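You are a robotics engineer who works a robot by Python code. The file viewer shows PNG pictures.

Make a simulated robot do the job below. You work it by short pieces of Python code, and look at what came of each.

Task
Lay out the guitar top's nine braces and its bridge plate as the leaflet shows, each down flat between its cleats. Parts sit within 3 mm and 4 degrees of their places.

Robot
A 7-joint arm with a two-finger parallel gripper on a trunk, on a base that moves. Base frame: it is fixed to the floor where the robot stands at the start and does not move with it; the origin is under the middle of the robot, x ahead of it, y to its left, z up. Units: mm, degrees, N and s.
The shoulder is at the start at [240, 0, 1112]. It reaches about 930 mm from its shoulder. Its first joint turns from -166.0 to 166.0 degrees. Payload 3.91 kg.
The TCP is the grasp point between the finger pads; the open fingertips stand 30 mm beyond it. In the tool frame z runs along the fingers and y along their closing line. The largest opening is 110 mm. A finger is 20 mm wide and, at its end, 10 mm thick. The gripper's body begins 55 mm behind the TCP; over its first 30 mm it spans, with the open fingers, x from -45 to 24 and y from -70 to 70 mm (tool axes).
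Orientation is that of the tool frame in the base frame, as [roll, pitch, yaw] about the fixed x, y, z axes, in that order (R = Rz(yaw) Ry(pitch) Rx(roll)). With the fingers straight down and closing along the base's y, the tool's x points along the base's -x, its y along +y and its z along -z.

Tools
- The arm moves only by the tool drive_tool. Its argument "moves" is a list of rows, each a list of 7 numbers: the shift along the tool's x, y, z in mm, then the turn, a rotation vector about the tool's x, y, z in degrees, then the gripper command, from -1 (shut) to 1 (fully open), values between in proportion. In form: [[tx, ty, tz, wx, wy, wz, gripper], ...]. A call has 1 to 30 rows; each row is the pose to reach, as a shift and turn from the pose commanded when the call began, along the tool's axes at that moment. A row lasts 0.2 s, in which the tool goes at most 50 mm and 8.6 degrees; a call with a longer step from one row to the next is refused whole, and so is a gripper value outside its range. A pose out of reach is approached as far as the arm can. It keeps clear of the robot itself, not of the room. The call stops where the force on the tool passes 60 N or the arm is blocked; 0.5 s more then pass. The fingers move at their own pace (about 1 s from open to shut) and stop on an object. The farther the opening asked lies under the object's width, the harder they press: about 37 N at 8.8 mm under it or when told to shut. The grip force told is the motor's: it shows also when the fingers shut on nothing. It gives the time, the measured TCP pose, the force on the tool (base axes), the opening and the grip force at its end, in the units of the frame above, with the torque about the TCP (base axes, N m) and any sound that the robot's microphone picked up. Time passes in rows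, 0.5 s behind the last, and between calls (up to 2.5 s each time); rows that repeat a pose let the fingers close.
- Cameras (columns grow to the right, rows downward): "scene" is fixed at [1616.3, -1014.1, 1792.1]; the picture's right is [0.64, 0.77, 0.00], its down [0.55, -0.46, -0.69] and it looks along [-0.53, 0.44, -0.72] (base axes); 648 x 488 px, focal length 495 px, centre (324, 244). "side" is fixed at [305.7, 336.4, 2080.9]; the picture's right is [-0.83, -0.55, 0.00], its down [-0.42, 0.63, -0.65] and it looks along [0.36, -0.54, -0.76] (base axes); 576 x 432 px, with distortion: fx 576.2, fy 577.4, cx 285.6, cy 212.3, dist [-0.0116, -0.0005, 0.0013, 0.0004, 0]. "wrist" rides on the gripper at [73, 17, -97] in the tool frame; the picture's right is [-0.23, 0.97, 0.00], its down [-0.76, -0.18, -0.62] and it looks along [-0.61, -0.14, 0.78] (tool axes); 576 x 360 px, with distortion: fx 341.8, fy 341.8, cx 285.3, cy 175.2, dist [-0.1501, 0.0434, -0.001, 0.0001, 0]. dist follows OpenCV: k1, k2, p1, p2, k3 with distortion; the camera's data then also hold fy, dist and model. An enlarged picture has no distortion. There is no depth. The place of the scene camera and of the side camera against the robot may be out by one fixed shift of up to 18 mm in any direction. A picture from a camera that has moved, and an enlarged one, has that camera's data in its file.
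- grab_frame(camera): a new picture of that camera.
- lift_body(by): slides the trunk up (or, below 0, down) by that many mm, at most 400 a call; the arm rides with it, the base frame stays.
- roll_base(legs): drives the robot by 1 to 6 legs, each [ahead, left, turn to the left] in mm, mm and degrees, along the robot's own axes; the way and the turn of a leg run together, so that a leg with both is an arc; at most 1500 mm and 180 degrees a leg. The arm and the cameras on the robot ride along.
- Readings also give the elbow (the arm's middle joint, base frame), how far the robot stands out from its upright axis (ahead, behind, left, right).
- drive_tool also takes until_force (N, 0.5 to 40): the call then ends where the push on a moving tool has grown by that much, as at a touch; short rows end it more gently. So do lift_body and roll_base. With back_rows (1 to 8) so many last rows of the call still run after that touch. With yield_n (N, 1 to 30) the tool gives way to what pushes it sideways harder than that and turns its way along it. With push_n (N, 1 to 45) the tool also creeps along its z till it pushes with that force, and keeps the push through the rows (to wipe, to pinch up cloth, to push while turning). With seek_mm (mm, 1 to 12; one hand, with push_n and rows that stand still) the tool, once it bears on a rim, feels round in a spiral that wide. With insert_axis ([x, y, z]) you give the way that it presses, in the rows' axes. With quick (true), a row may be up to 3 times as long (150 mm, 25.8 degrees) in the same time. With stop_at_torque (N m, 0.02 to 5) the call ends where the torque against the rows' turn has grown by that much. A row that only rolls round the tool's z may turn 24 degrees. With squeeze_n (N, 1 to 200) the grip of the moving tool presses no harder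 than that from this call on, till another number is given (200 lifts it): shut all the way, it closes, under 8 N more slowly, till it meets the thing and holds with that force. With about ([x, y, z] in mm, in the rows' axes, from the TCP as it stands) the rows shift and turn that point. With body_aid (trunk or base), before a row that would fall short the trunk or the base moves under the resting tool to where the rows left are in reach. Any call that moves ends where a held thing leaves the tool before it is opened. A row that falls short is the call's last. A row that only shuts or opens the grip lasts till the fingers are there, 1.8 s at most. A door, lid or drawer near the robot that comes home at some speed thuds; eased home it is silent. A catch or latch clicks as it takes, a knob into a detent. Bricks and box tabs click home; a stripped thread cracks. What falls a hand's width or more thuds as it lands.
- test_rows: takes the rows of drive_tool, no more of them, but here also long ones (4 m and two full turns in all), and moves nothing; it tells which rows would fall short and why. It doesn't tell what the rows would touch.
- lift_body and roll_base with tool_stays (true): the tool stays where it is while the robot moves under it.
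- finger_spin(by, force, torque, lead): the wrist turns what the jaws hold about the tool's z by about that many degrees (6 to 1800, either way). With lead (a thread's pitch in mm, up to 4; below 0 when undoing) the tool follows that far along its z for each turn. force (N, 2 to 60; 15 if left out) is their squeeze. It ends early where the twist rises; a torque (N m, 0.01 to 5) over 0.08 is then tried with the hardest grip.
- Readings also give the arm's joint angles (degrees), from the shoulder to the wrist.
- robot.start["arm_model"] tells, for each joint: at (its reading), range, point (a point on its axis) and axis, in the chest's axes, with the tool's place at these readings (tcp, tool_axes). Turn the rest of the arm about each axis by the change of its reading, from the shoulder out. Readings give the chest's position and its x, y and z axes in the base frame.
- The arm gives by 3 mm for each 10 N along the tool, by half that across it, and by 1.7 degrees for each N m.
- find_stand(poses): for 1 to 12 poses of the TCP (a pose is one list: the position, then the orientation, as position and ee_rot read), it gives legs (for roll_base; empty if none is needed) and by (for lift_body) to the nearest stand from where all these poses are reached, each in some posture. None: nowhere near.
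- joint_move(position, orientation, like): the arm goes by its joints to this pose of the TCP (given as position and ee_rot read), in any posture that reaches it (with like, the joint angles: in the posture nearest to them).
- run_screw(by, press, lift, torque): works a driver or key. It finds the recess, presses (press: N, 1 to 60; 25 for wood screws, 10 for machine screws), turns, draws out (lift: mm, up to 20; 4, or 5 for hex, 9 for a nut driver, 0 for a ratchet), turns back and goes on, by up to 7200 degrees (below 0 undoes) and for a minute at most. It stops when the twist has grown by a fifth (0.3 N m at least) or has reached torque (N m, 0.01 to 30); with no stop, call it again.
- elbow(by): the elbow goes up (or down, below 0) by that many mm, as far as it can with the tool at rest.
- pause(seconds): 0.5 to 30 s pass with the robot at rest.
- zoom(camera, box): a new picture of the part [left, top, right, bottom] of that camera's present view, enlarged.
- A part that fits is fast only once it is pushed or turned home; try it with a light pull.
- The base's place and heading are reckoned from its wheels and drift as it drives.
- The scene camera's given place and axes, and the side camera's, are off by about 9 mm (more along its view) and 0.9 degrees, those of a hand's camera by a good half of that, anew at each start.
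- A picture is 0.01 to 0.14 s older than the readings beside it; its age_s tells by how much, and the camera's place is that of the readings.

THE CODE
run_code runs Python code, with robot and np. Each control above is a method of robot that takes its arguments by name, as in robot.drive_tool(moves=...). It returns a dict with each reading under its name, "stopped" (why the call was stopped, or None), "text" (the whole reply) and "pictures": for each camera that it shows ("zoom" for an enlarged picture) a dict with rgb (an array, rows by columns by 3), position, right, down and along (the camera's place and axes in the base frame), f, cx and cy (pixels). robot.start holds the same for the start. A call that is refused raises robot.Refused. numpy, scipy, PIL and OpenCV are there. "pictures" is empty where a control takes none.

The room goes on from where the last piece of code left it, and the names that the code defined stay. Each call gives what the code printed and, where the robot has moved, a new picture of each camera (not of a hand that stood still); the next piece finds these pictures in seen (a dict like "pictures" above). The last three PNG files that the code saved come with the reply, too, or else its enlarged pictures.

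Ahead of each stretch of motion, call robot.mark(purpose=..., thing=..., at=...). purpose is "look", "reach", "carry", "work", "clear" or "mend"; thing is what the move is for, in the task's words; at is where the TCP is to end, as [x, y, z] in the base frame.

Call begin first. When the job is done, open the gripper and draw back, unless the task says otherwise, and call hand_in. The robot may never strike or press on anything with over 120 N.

Request:
begin()

```text
The code runs in /workdir/runs/start0.
t: 0.0
position: [284.7, -414.3, 1153.3]
ee_rot: [180.0, -0.1, 180.0]
contact_force: [-0.2, 0.2, 0.7]
ft_torque: [0.0, 0.03, -0.02]
width: 110.0
grasp_force: 0.0
joint angles: [24.1, 112.0, 67.3, 107.2, 61.5, 103.3, 40.9]
elbow: [525.8, -159.9, 1257.6]
trunk travel left (down, up): [-627.0, 55.0]
robot x, y, heading: [-0.8, -0.5, -0.2]
stands out: [599.0, 340.0, 340.0, 484.0]
chest position: [140.3, 0.6, 1112.0]
chest axes: [[1.0, 0.0, 0.0], [0.0, 1.0, 0.0], [0.0, 0.0, 1.0]]
at 0 s; pictures: scene, wrist, side
```

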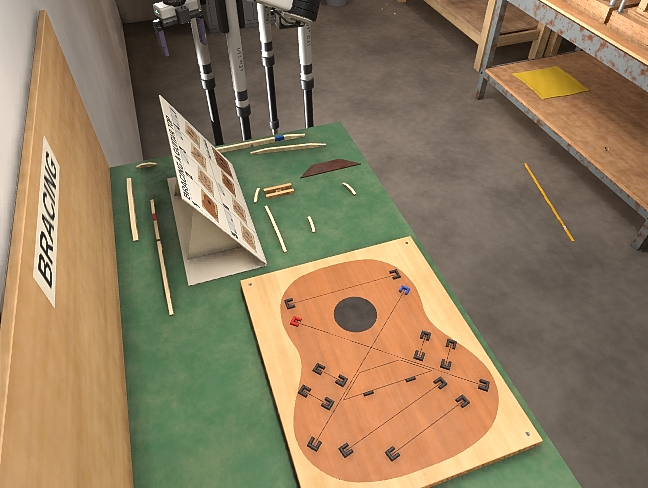

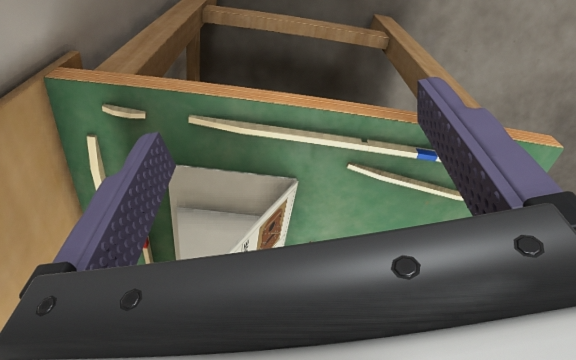

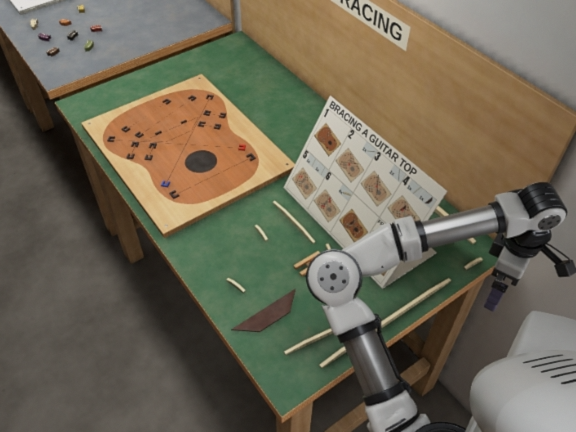

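```python
import numpy as np, cv2
from PIL import Image
print(robot.start.keys())
for k,v in robot.start.items():
    if k!='pictures': print(k, v)
for c,p in robot.start['pictures'].items():
    print(c,{k:v for k,v in p.items() if k!='rgb'})
z=robot.zoom(camera='side',box=[280,85,460,265])
print(z['text'])
print({k:v for k,v in z['pictures']['zoom'].items() if k!='rgb'}, z['pictures']['zoom']['rgb'].shape)
```

```text
dict_keys(['stopped', 'text', 't', 'position', 'ee_rot', 'contact_force', 'ft_torque', 'width', 'grasp_force', 'joint angles', 'elbow', 'trunk travel left (down, up)', 'robot x, y, heading', 'stands out', 'chest position', 'chest axes', 'pictures', 'arm_model'])
stopped None
text t: 0.0
position: [284.7, -414.3, 1153.3]
ee_rot: [180.0, -0.1, 180.0]
contact_force: [-0.2, 0.2, 0.7]
ft_torque: [0.0, 0.03, -0.02]
width: 110.0
grasp_force: 0.0
joint angles: [24.1, 112.0, 67.3, 107.2, 61.5, 103.3, 40.9]
elbow: [525.8, -159.9, 1257.6]
trunk travel left (down, up): [-627.0, 55.0]
robot x, y, heading: [-0.8, -0.5, -0.2]
stands out: [599.0, 340.0, 340.0, 484.0]
chest position: [140.3, 0.6, 1112.0]
chest axes: [[1.0, 0.0, 0.0], [0.0, 1.0, 0.0], [0.0, 0.0, 1.0]]
t 0.0
position [284.7, -414.3, 1153.3]
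ee_rot [180.0, -0.1, 180.0]
contact_force [-0.2, 0.2, 0.7]
ft_torque [0.0, 0.03, -0.02]
width 110.0
grasp_force 0.0
joint angles [24.1, 112.0, 67.3, 107.2, 61.5, 103.3, 40.9]
elbow [525.8, -159.9, 1257.6]
trunk travel left (down, up) [-627.0, 55.0]
robot x, y, heading [-0.8, -0.5, -0.2]
stands out [599.0, 340.0, 340.0, 484.0]
chest position [140.3, 0.6, 1112.0]
chest axes [[1.0, 0.0, 0.0], [0.0, 1.0, 0.0], [0.0, 0.0, 1.0]]
arm_model {'at': [24.09, 112.01, 67.32, 107.2, 61.52, 103.31, 40.88], 'range': [[-164.0, 164.0], [-66.0, 124.0], [-147.0, 147.0], [2.0, 147.0], [-164.0, 164.0], [-115.0, 115.0], [-172.0, 172.0]], 'point': [[100.0, 0.0, 100.0], [100.0, 0.0, 0.0], [191.4, -40.9, 40.5], [386.7, -163.9, 147.6], [325.1, -258.1, 190.5], [145.0, -413.9, 246.9], [144.9, -413.9, 176.9]], 'axis': [[0.0, 0.0, -1.0], [-0.4082, -0.9129, 0.0], [0.8463, -0.3785, 0.3748], [0.1583, -0.4932, -0.8554], [-0.7361, -0.6364, 0.2306], [0.654, -0.7565, -0.0002], [-0.0005, -0.0001, -1.0]], 'slides': [False, False, False, False, False, False, False], 'tcp': [144.8, -413.9, 41.9], 'tool_axes': [[-1.0, 0.0007, 0.0005], [0.0007, 1.0, -0.0001], [-0.0005, -0.0001, -1.0]]}
scene {'position': array([ 1616.3, -1014.1,  1792.1]), 'right': array([0.6416, 0.767 , 0.    ]), 'down': array([ 0.5549, -0.4642, -0.6904]), 'along': array([-0.5295,  0.4429, -0.7235]), 'f': 495.2, 'cx': 324.0, 'cy': 244.0, 'age_s': 0.051}
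wrist {'position': array([ 212.3, -396.6, 1251. ]), 'right': array([2.291e-01, 9.734e-01, 2.000e-04]), 'down': array([ 0.7617, -0.1794,  0.6226]), 'along': array([ 0.6061, -0.1424, -0.7826]), 'f': 341.8, 'cx': 285.3, 'cy': 175.2, 'fy': 341.8, 'dist': array([-1.501e-01,  4.340e-02, -1.000e-03,  1.000e-04,  0.000e+00]), 'model': 'radial', 'age_s': 0.041}
side {'position': array([ 305.7,  336.4, 2080.9]), 'right': array([-0.8348, -0.5506,  0.    ]), 'down': array([-0.4176,  0.6332, -0.6517]), 'along': array([ 0.3588, -0.544 , -0.7585]), 'f': 576.2, 'cx': 285.6, 'cy': 212.3, 'fy': 577.4, 'dist': array([-0.0116, -0.0005,  0.0013,  0.0004,  0.    ]), 'model': 'radial', 'age_s': 0.05}
2.42 times; it has an f, cx and cy of its own
{'position': array([ 305.7,  336.4, 2080.9]), 'right': array([-0.8348, -0.5506,  0.    ]), 'down': array([-0.4176,  0.6332, -0.6517]), 'along': array([ 0.3588, -0.544 , -0.7585]), 'f': 1393.4, 'cx': 83.4, 'cy': 308.0, 'age_s': 0.05} (435, 576, 3)
at 0 s; pictures: 002_zoom.png
```

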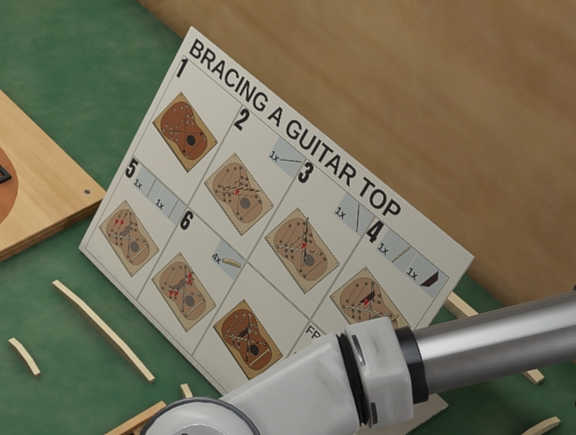

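```python
def Z(cam,box,name=None):
    z=robot.zoom(camera=cam,box=box)['pictures']['zoom']
    if name: Image.fromarray(z['rgb']).save(name)
    return z
z1=Z('side',[305,105,375,185],'a.png')
z2=Z('side',[350,135,430,215],'b.png')
z3=Z('side',[290,145,370,225],'c.png')
```

```text
at 0 s; pictures: a.png, b.png, c.png
```

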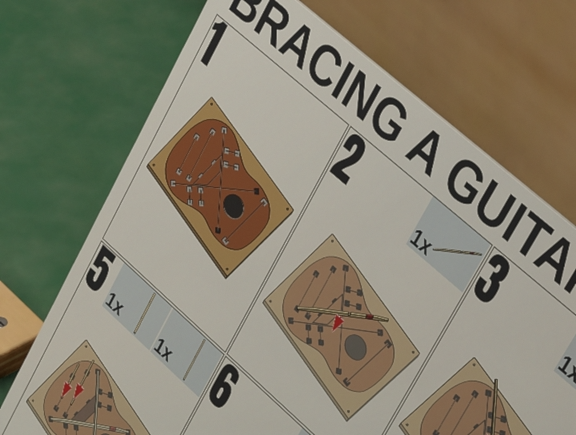

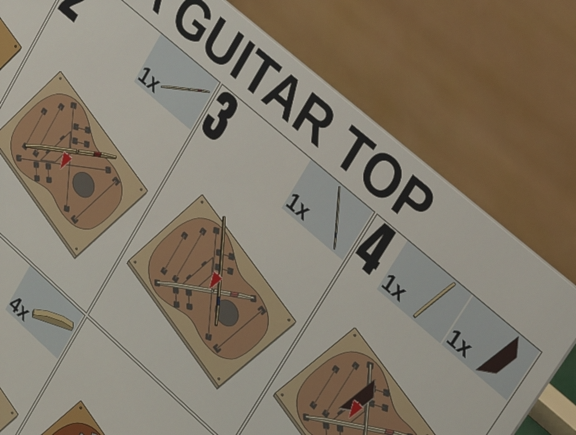

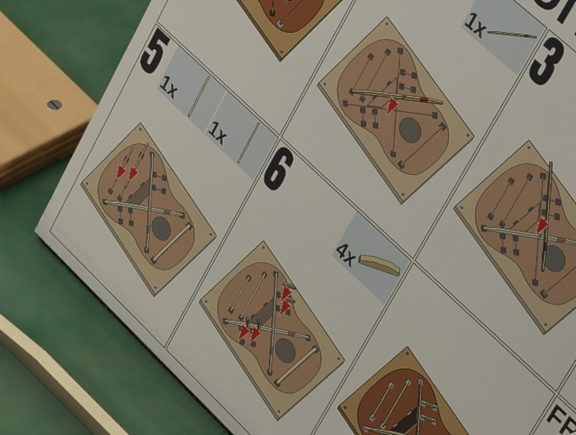

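```python
z4=Z('side',[330,180,420,255],'a.png')
z5=Z('scene',[150,90,280,270],'b.png')
z6=Z('scene',[230,110,390,270],'c.png')
```

```text
at 0 s; pictures: a.png, b.png, c.png
```

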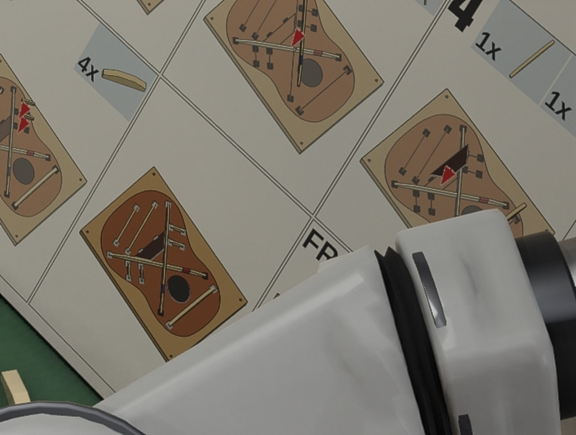

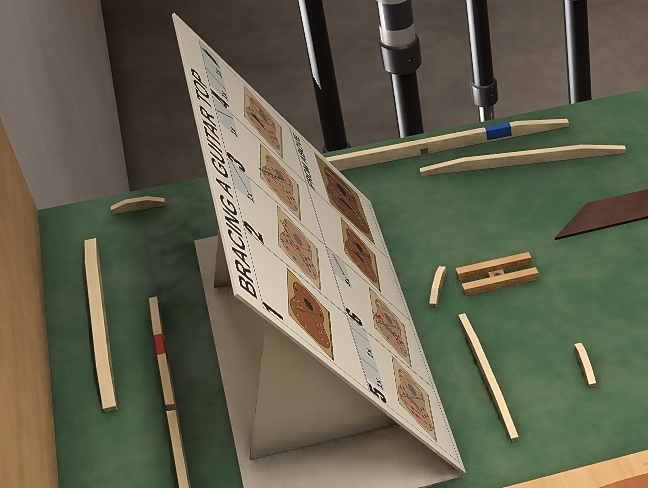

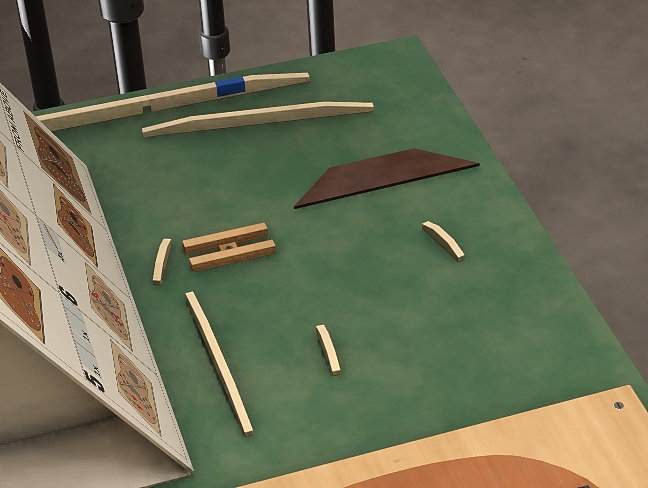

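```python
def cam_R(c): return np.array([c['right'],c['down'],c['along']],float)
def proj(c,P):
    P=np.asarray(P,float); q=(P-np.array(c['position']))@cam_R(c).T
    x=q[...,0]/q[...,2]; y=q[...,1]/q[...,2]
    if 'dist' in c and c['dist'] is not None:
        k1,k2,p1,p2,k3=c['dist']; r2=x*x+y*y; d=1+k1*r2+k2*r2**2+k3*r2**3
        x,y=x*d+2*p1*x*y+p2*(r2+2*x*x), y*d+p1*(r2+2*y*y)+2*p2*x*y
    return np.stack([c['f']*x+c['cx'],c.get('fy',c['f'])*y+c['cy']],-1)
def ray(c,uv):
    uv=np.asarray(uv,float)
    x=(uv[...,0]-c['cx'])/c['f']; y=(uv[...,1]-c['cy'])/c.get('fy',c['f'])
    if 'dist' in c and c['dist'] is not None:
        k1,k2,p1,p2,k3=c['dist']; x0,y0=x.copy(),y.copy()
        for _ in range(30):
            r2=x*x+y*y; d=1+k1*r2+k2*r2**2+k3*r2**3
            x,y=(x0-2*p1*x*y-p2*(r2+2*x*x))/d,(y0-p1*(r2+2*y*y)-2*p2*x*y)/d
    d=np.stack([x,y,np.ones_like(x)],-1)@cam_R(c)
    return d/np.linalg.norm(d,axis=-1,keepdims=True)
def onz(c,uv,z):
    d=ray(c,uv); p=np.array(c['position'],float)
    return p+d*((z-p[2])/d[...,2])[...,None]
def tri(obs):
    A=np.zeros((3,3));b=np.zeros(3)
    for c,uv in obs:
        d=ray(c,uv);M=np.eye(3)-np.outer(d,d);A+=M;b+=M@np.array(c['position'])
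    P=np.linalg.solve(A,b)
    return P,[np.linalg.norm(np.cross(P-c['position'],ray(c,uv))) for c,uv in obs]
def mosaic(cam,box,scale=6):
    base=robot.grab_frame(camera=cam)['pictures'][cam]
    H,W=base['rgb'].shape[:2]
    tw,th=W/scale,H/scale
    f=base['f']*scale
    out=np.zeros((int((box[3]-box[1])*scale),int((box[2]-box[0])*scale),3),np.uint8)
    c={k:base[k] for k in ['position','right','down','along']}
    c.update(f=f,cx=(base['cx']-box[0])*scale,cy=(base['cy']-box[1])*scale)
    y=box[1]
    while y<box[3]:
        x=box[0]
        while x<box[2]:
            x0=min(x,W-tw);y0=min(y,H-th)
            z=robot.zoom(camera=cam,box=[x0,y0,x0+tw,y0+th])['pictures']['zoom']
            s=f/z['f']
            M=np.array([[s,0,c['cx']-s*z['cx']],[0,s,c['cy']-s*z['cy']]])
            w=cv2.warpAffine(z['rgb'],M,out.shape[1::-1],flags=cv2.INTER_CUBIC)
            m=np.zeros(z['rgb'].shape[:2],np.uint8);m[3:-3,3:-3]=255
            m=cv2.warpAffine(m,M,out.shape[1::-1],flags=cv2.INTER_NEAREST)
            out[m>0]=w[m>0]
            x+=tw-4
        y+=th-4
    c['rgb']=out
    return c
ML=mosaic('side',[280,90,450,270])
Image.fromarray(ML['rgb']).save('a.png')
```

```text
at 0 s; pictures: a.png
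```

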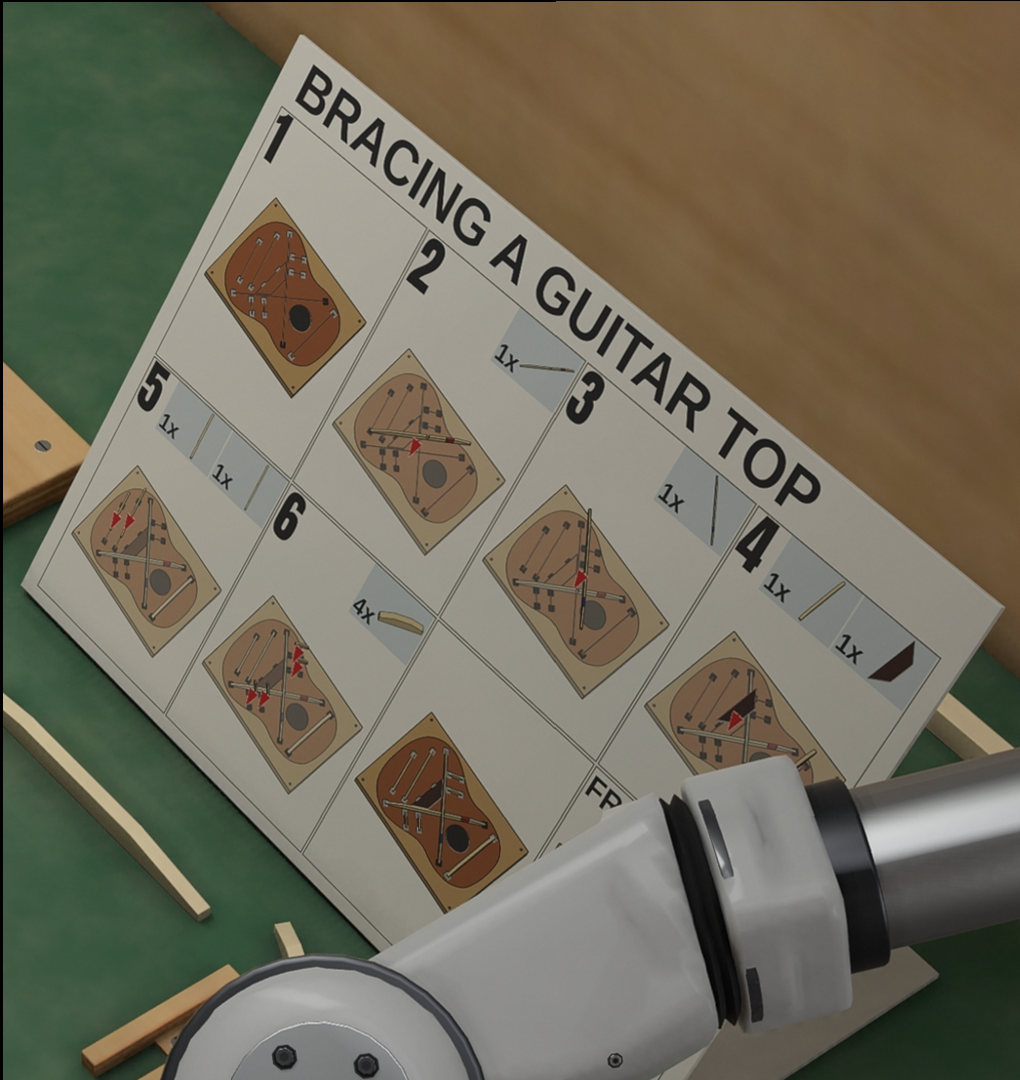

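```python
MS=mosaic('scene',[100,105,560,488])
MD=mosaic('side',[45,20,510,432])
def crop(c,box,name=None,s=1):
    x0,y0,x1,y1=[int(b) for b in box]
    im=c['rgb'][y0:y1,x0:x1]
    if s!=1: im=cv2.resize(im,None,fx=s,fy=s,interpolation=cv2.INTER_CUBIC)
    if name: Image.fromarray(im).save(name)
    return im
print(MS['rgb'].shape,MD['rgb'].shape)
crop(MS,[800,750,2700,2298],'a.png',0.7)
crop(MD,[200,300,1520,1320],'b.png')
crop(MS,[0,0,1700,1350],'c.png',0.8)
```

```text
(2298, 2760, 3) (2472, 2790, 3)
at 0 s; pictures: a.png, b.png, c.png
```

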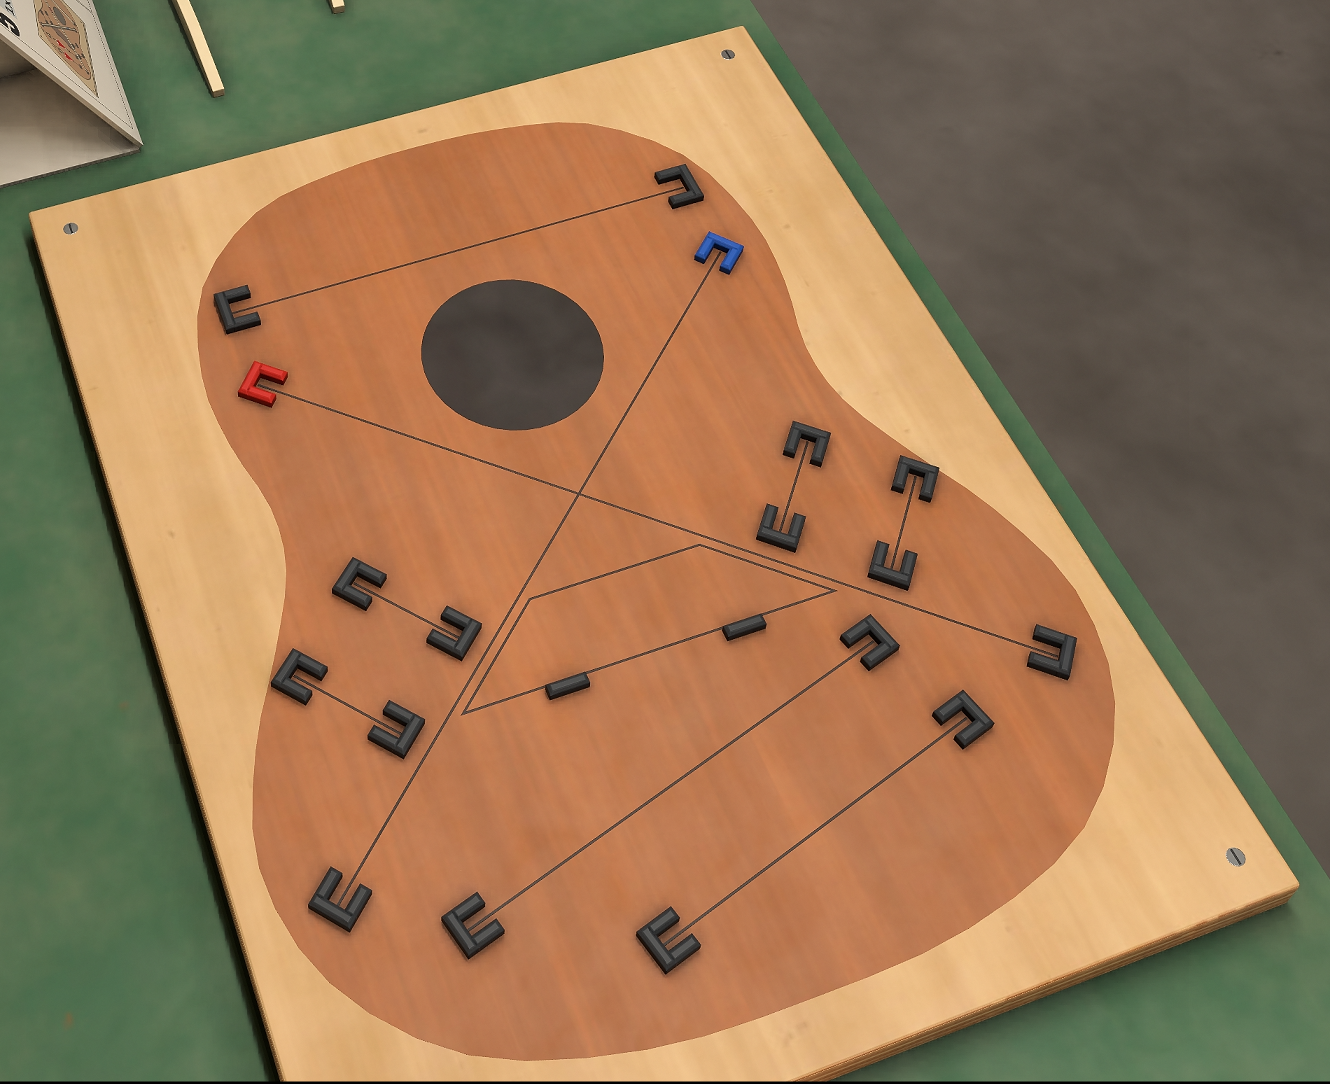

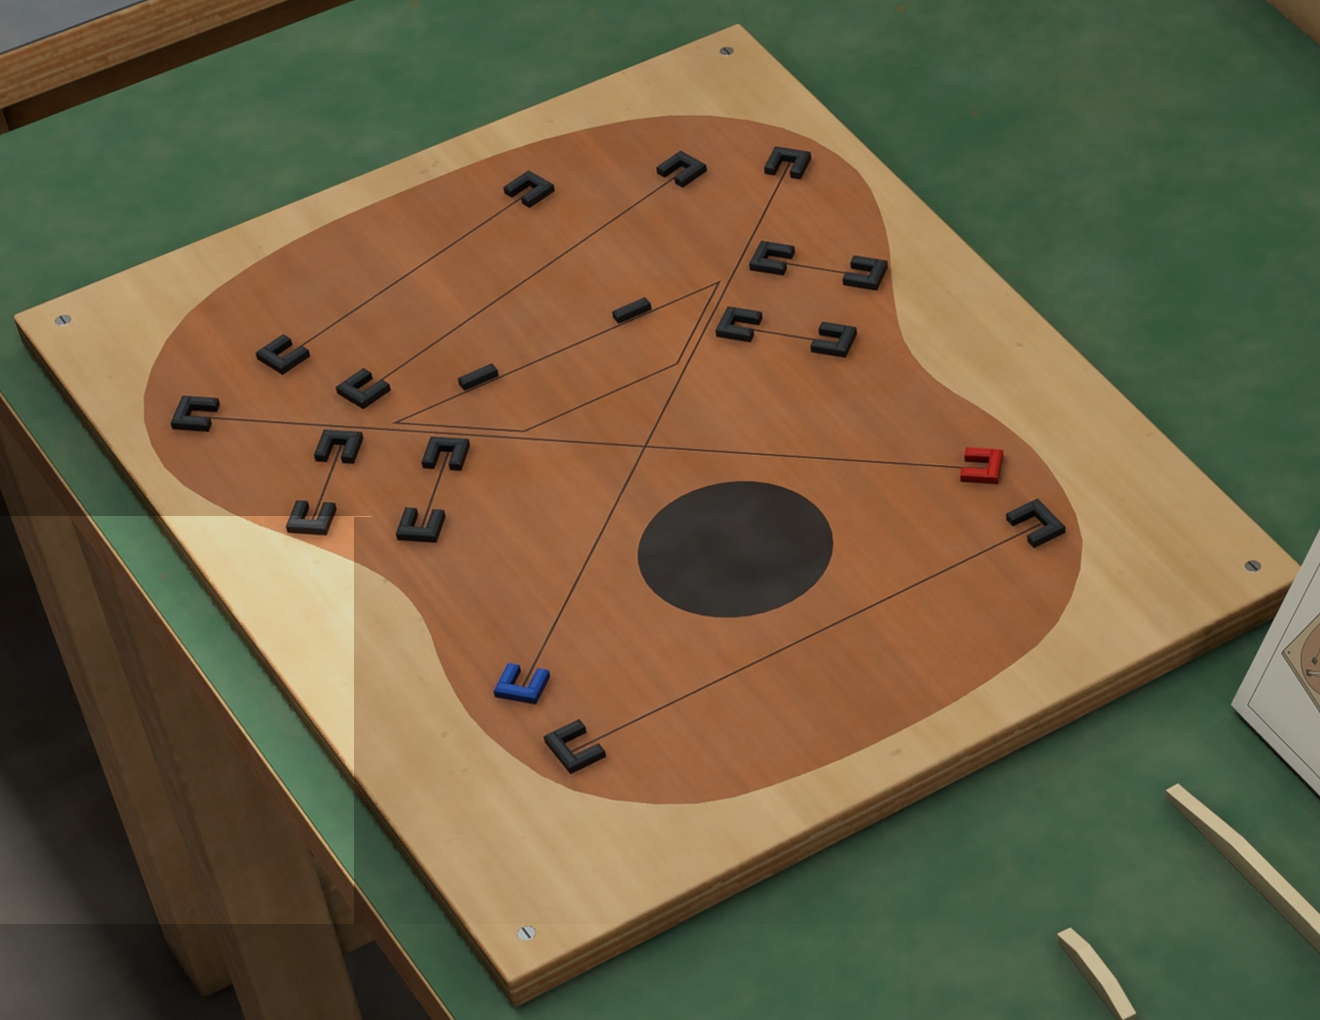

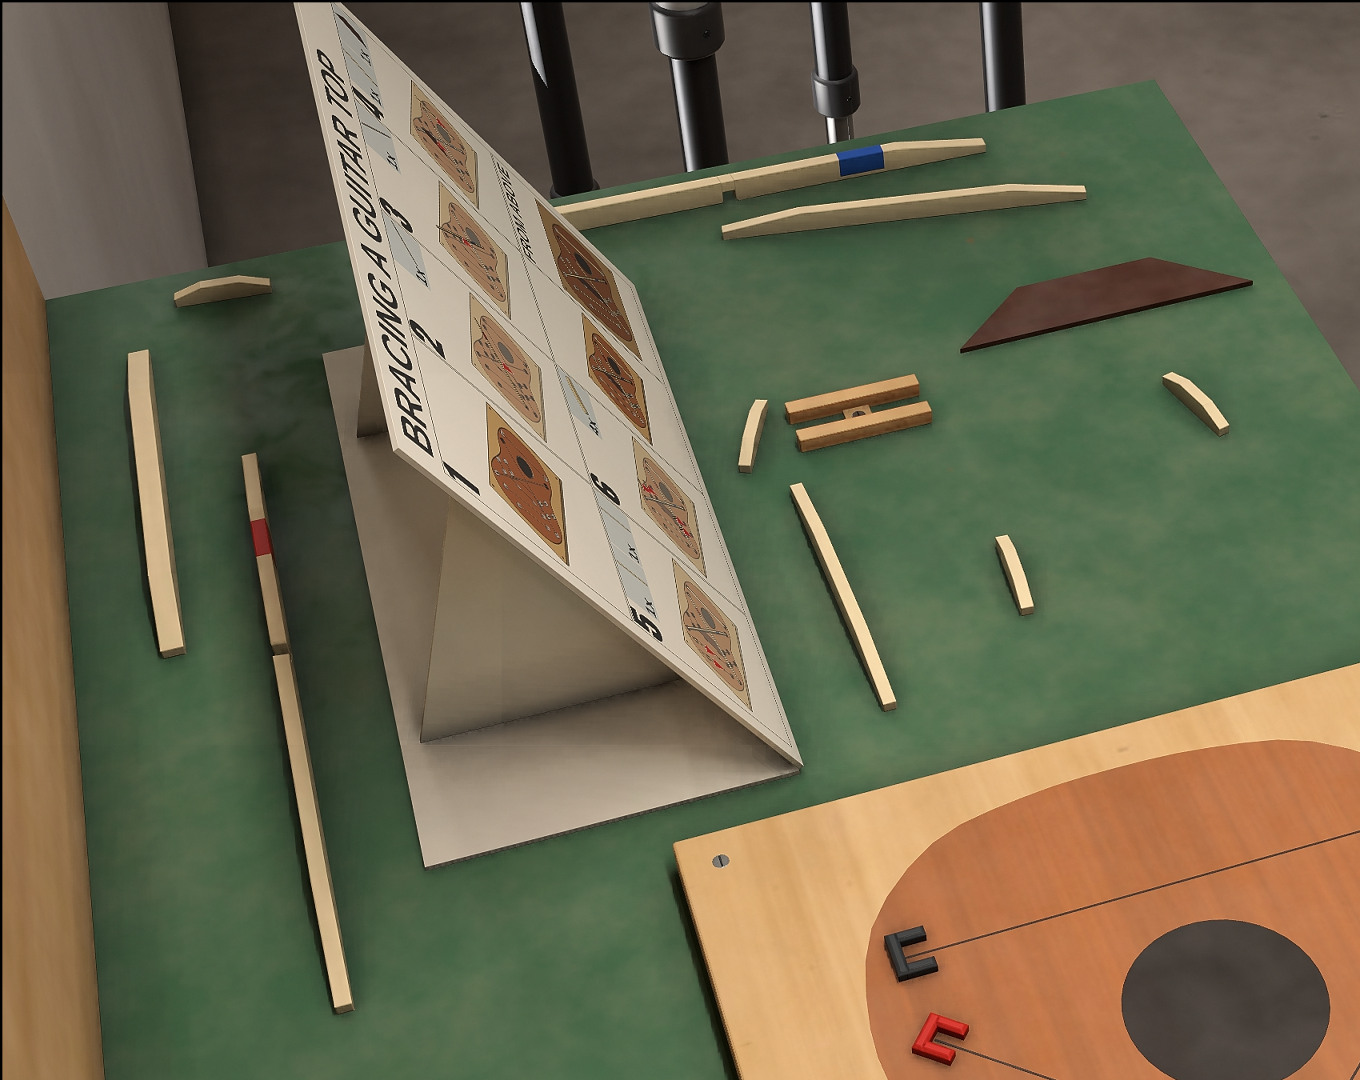

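```python
crop(MD,[950,950,2790,2472],'a.png',0.75)
def S_a(u,v): return np.array([800+u/0.7,750+v/0.7])
def D_b(u,v): return np.array([200+u,300+v],float)
def S_c(u,v): return np.array([u/0.8,v/0.8])
pairs={
'scr1':(S_a(70.5,229),D_b(1252.5,566)),
'scr2':(S_a(728,54),D_b(526.5,932.5)),
'scr3':(S_a(1235.5,857),D_b(62.5,320)),
'X':(S_a(579.5,494),D_b(646,446.5)),
'p1':(S_a(530,599),D_b(677.5,364)),
'p2':(S_a(699,545),D_b(524,431)),
'p3':(S_a(836,591),D_b(394,422.5)),
'p4':(S_a(463,714),D_b(719,282)),
'c2':(S_a(743,26),D_b(512,979)),
'c3':(S_a(1299,884),D_b(15,315)),
}
for k,(a,b) in pairs.items():
    P,r=tri([(MS,a),(MD,b)]);print(k,P.round(1),np.round(r,1))
```

```text
scr1 [ 958.7 -675.9  898. ] [8.4 8.4]
scr2 [1097.6 -302.1  900.4] [7.1 7.1]
scr3 [1573.3 -483.   896.8] [7.1 7.1]
X [1258.7 -577.   897.7] [7.4 7.4]
p1 [1285.5 -634.6  897.3] [7.8 7.8]
p2 [1316.7 -551.8  897.7] [7.8 7.8]
p3 [1375.7 -519.7  897.7] [7.3 7.3]
p4 [1308.8 -697.5  897.1] [8.1 8.1]
c2 [1086.4 -278.3  900. ] [6.3 6.3]
c3 [1597.5 -472.1  896.4] [6.7 6.7]
at 0 s; pictures: a.png
```

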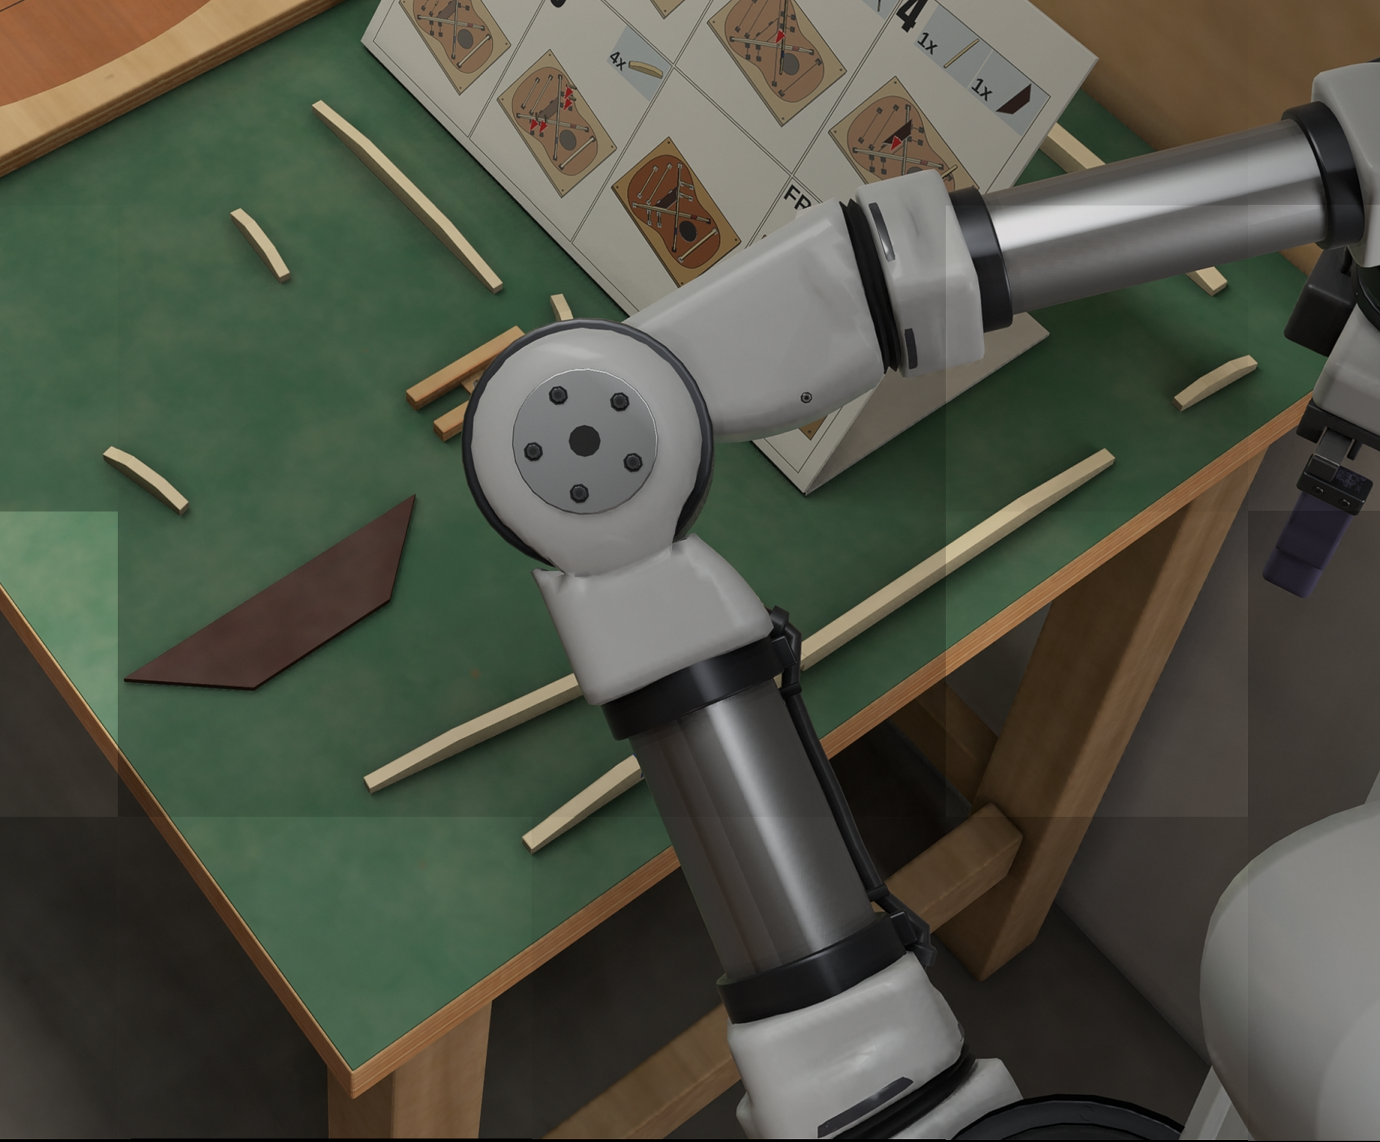

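```python
def ortho(c,xr,yr,z,res=1.0,grid=None):
    xs=np.arange(xr[0],xr[1],res); ys=np.arange(yr[1],yr[0],-res)
    X,Y=np.meshgrid(xs,ys)
    uv=proj(c,np.stack([X,Y,np.full_like(X,z)],-1)).astype(np.float32)
    im=cv2.remap(c['rgb'],uv[...,0],uv[...,1],cv2.INTER_LINEAR)
    if grid:
        for x in np.arange(np.ceil(xr[0]/grid)*grid,xr[1],grid):
            u=int((x-xr[0])/res);cv2.line(im,(u,0),(u,im.shape[0]),(255,255,0),1);cv2.putText(im,str(int(x)),(u+2,12),0,0.4,(255,255,255))
        for y in np.arange(np.ceil(yr[0]/grid)*grid,yr[1],grid):
            v=int((yr[1]-y)/res);cv2.line(im,(0,v),(im.shape[1],v),(255,255,0),1);cv2.putText(im,str(int(y)),(2,v-2),0,0.4,(255,255,255))
    return im
S0=robot.grab_frame(camera='scene')['pictures']['scene'];D0=robot.grab_frame(camera='side')['pictures']['side'];W0=robot.start['pictures']['wrist']
Image.fromarray(ortho(MS,[200,1800],[-1150,100],880,1.25,100)).save('a.png')
Image.fromarray(ortho(MD,[200,1800],[-1150,100],880,1.25,100)).save('b.png')
Image.fromarray(cv2.resize(np.hstack([S0['rgb'][:432],D0['rgb']]),None,fx=1.3,fy=1.3)).save('c.png')
```

```text
at 0 s; pictures: a.png, b.png, c.png
```

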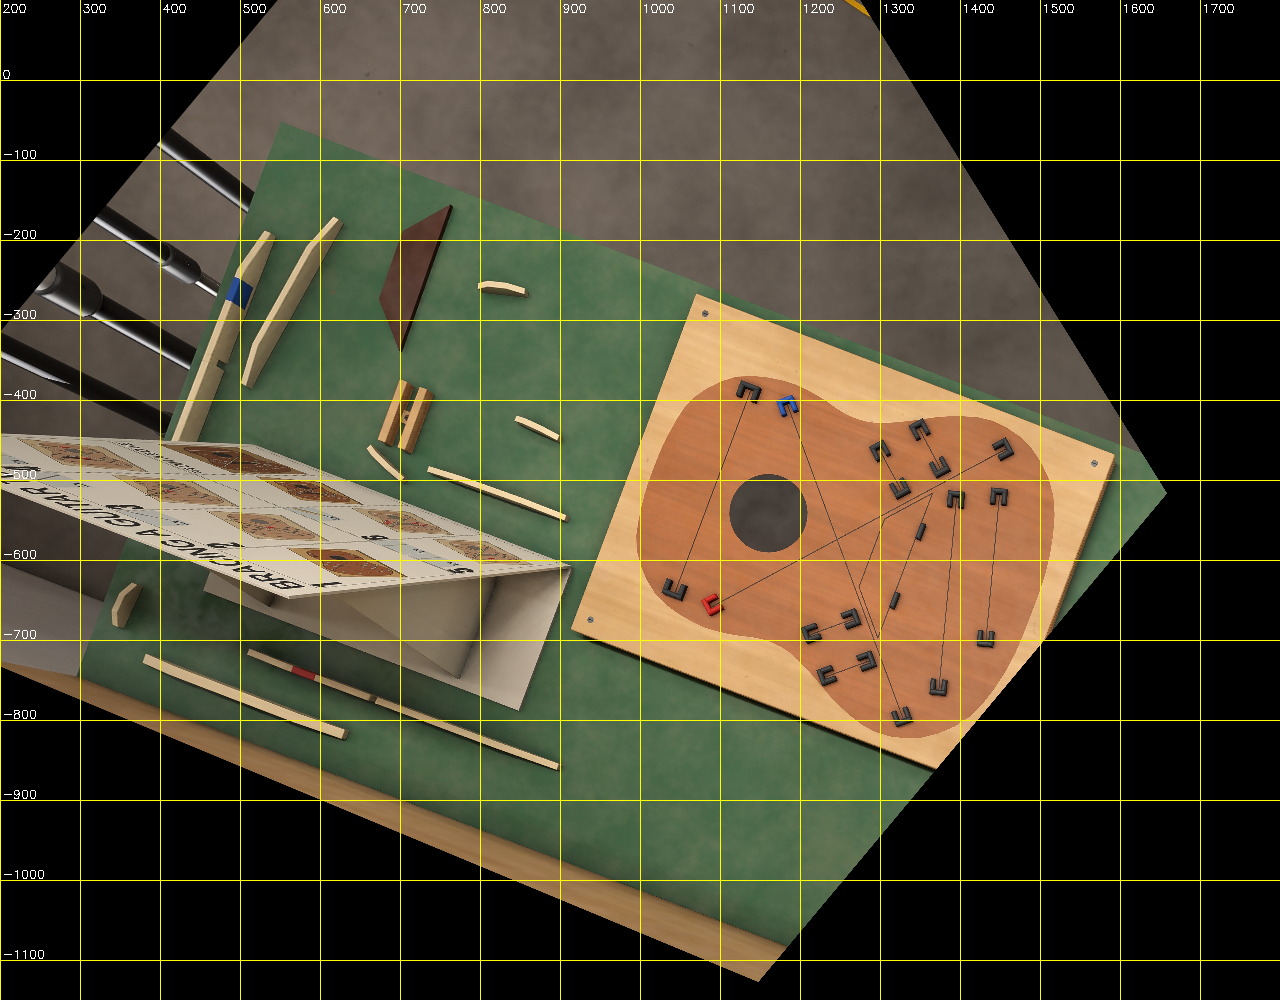

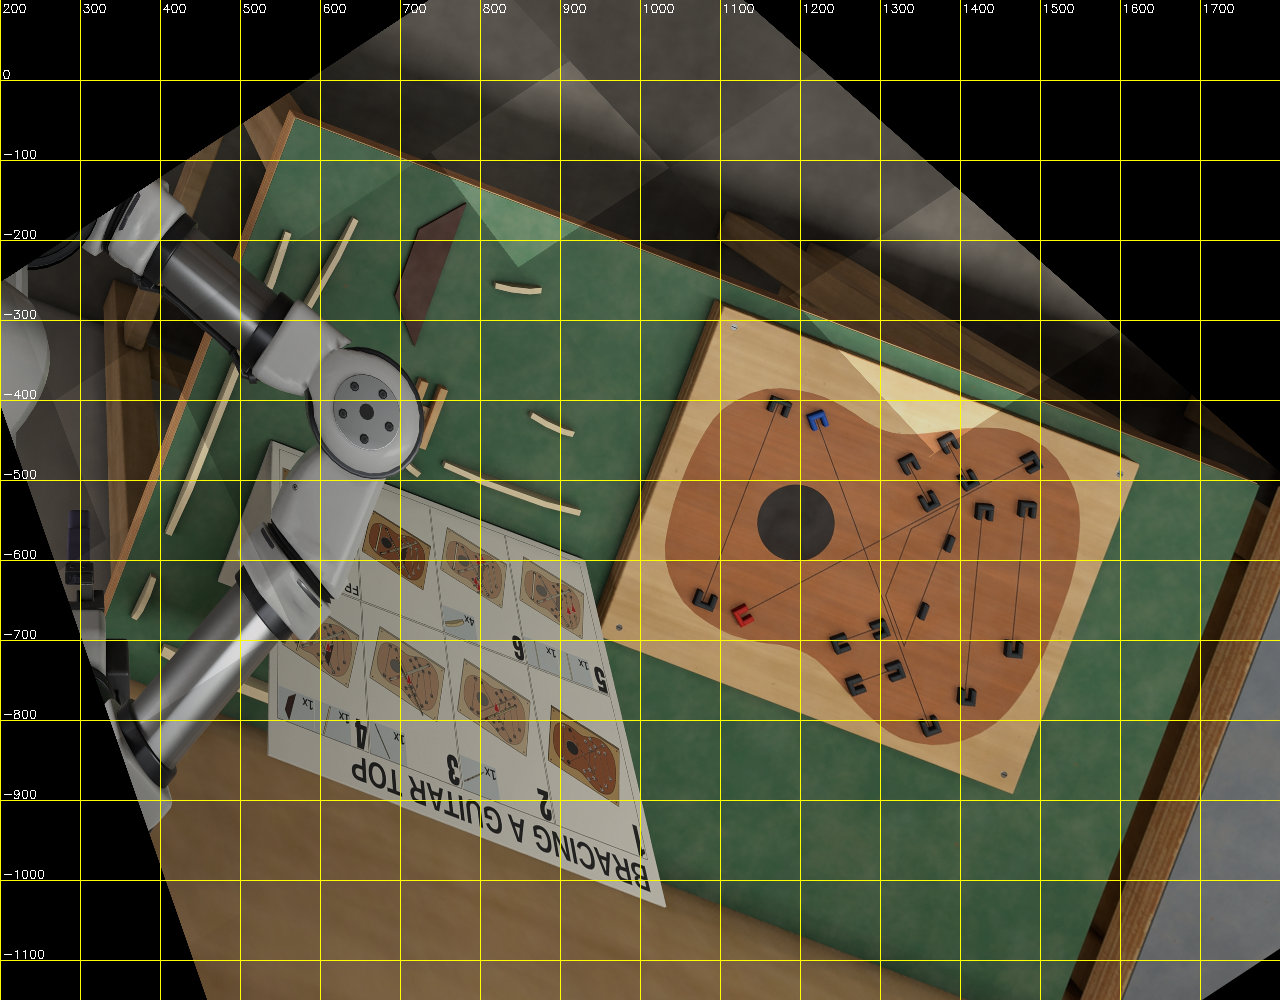

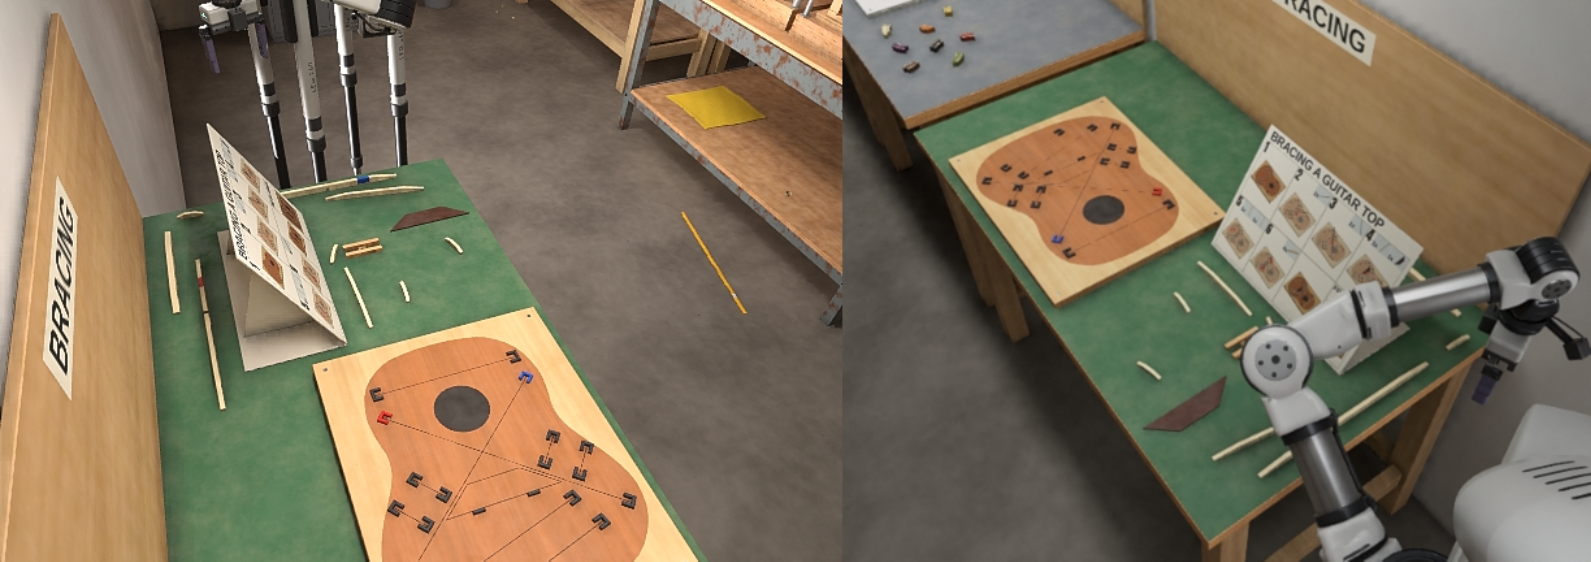

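```python
MG=mosaic('scene',[130,0,340,150])
crop(MG,[0,0,1260,900],'a.png')
MG2=mosaic('side',[420,150,576,432])
crop(MG2,[0,0,936,1690],'b.png',0.8)
MW=mosaic('wrist',[0,0,576,360],scale=3)
crop(MW,[0,0,1728,1080],'c.png',0.9)
```

```text
at 0 s; pictures: a.png, b.png, c.png
```

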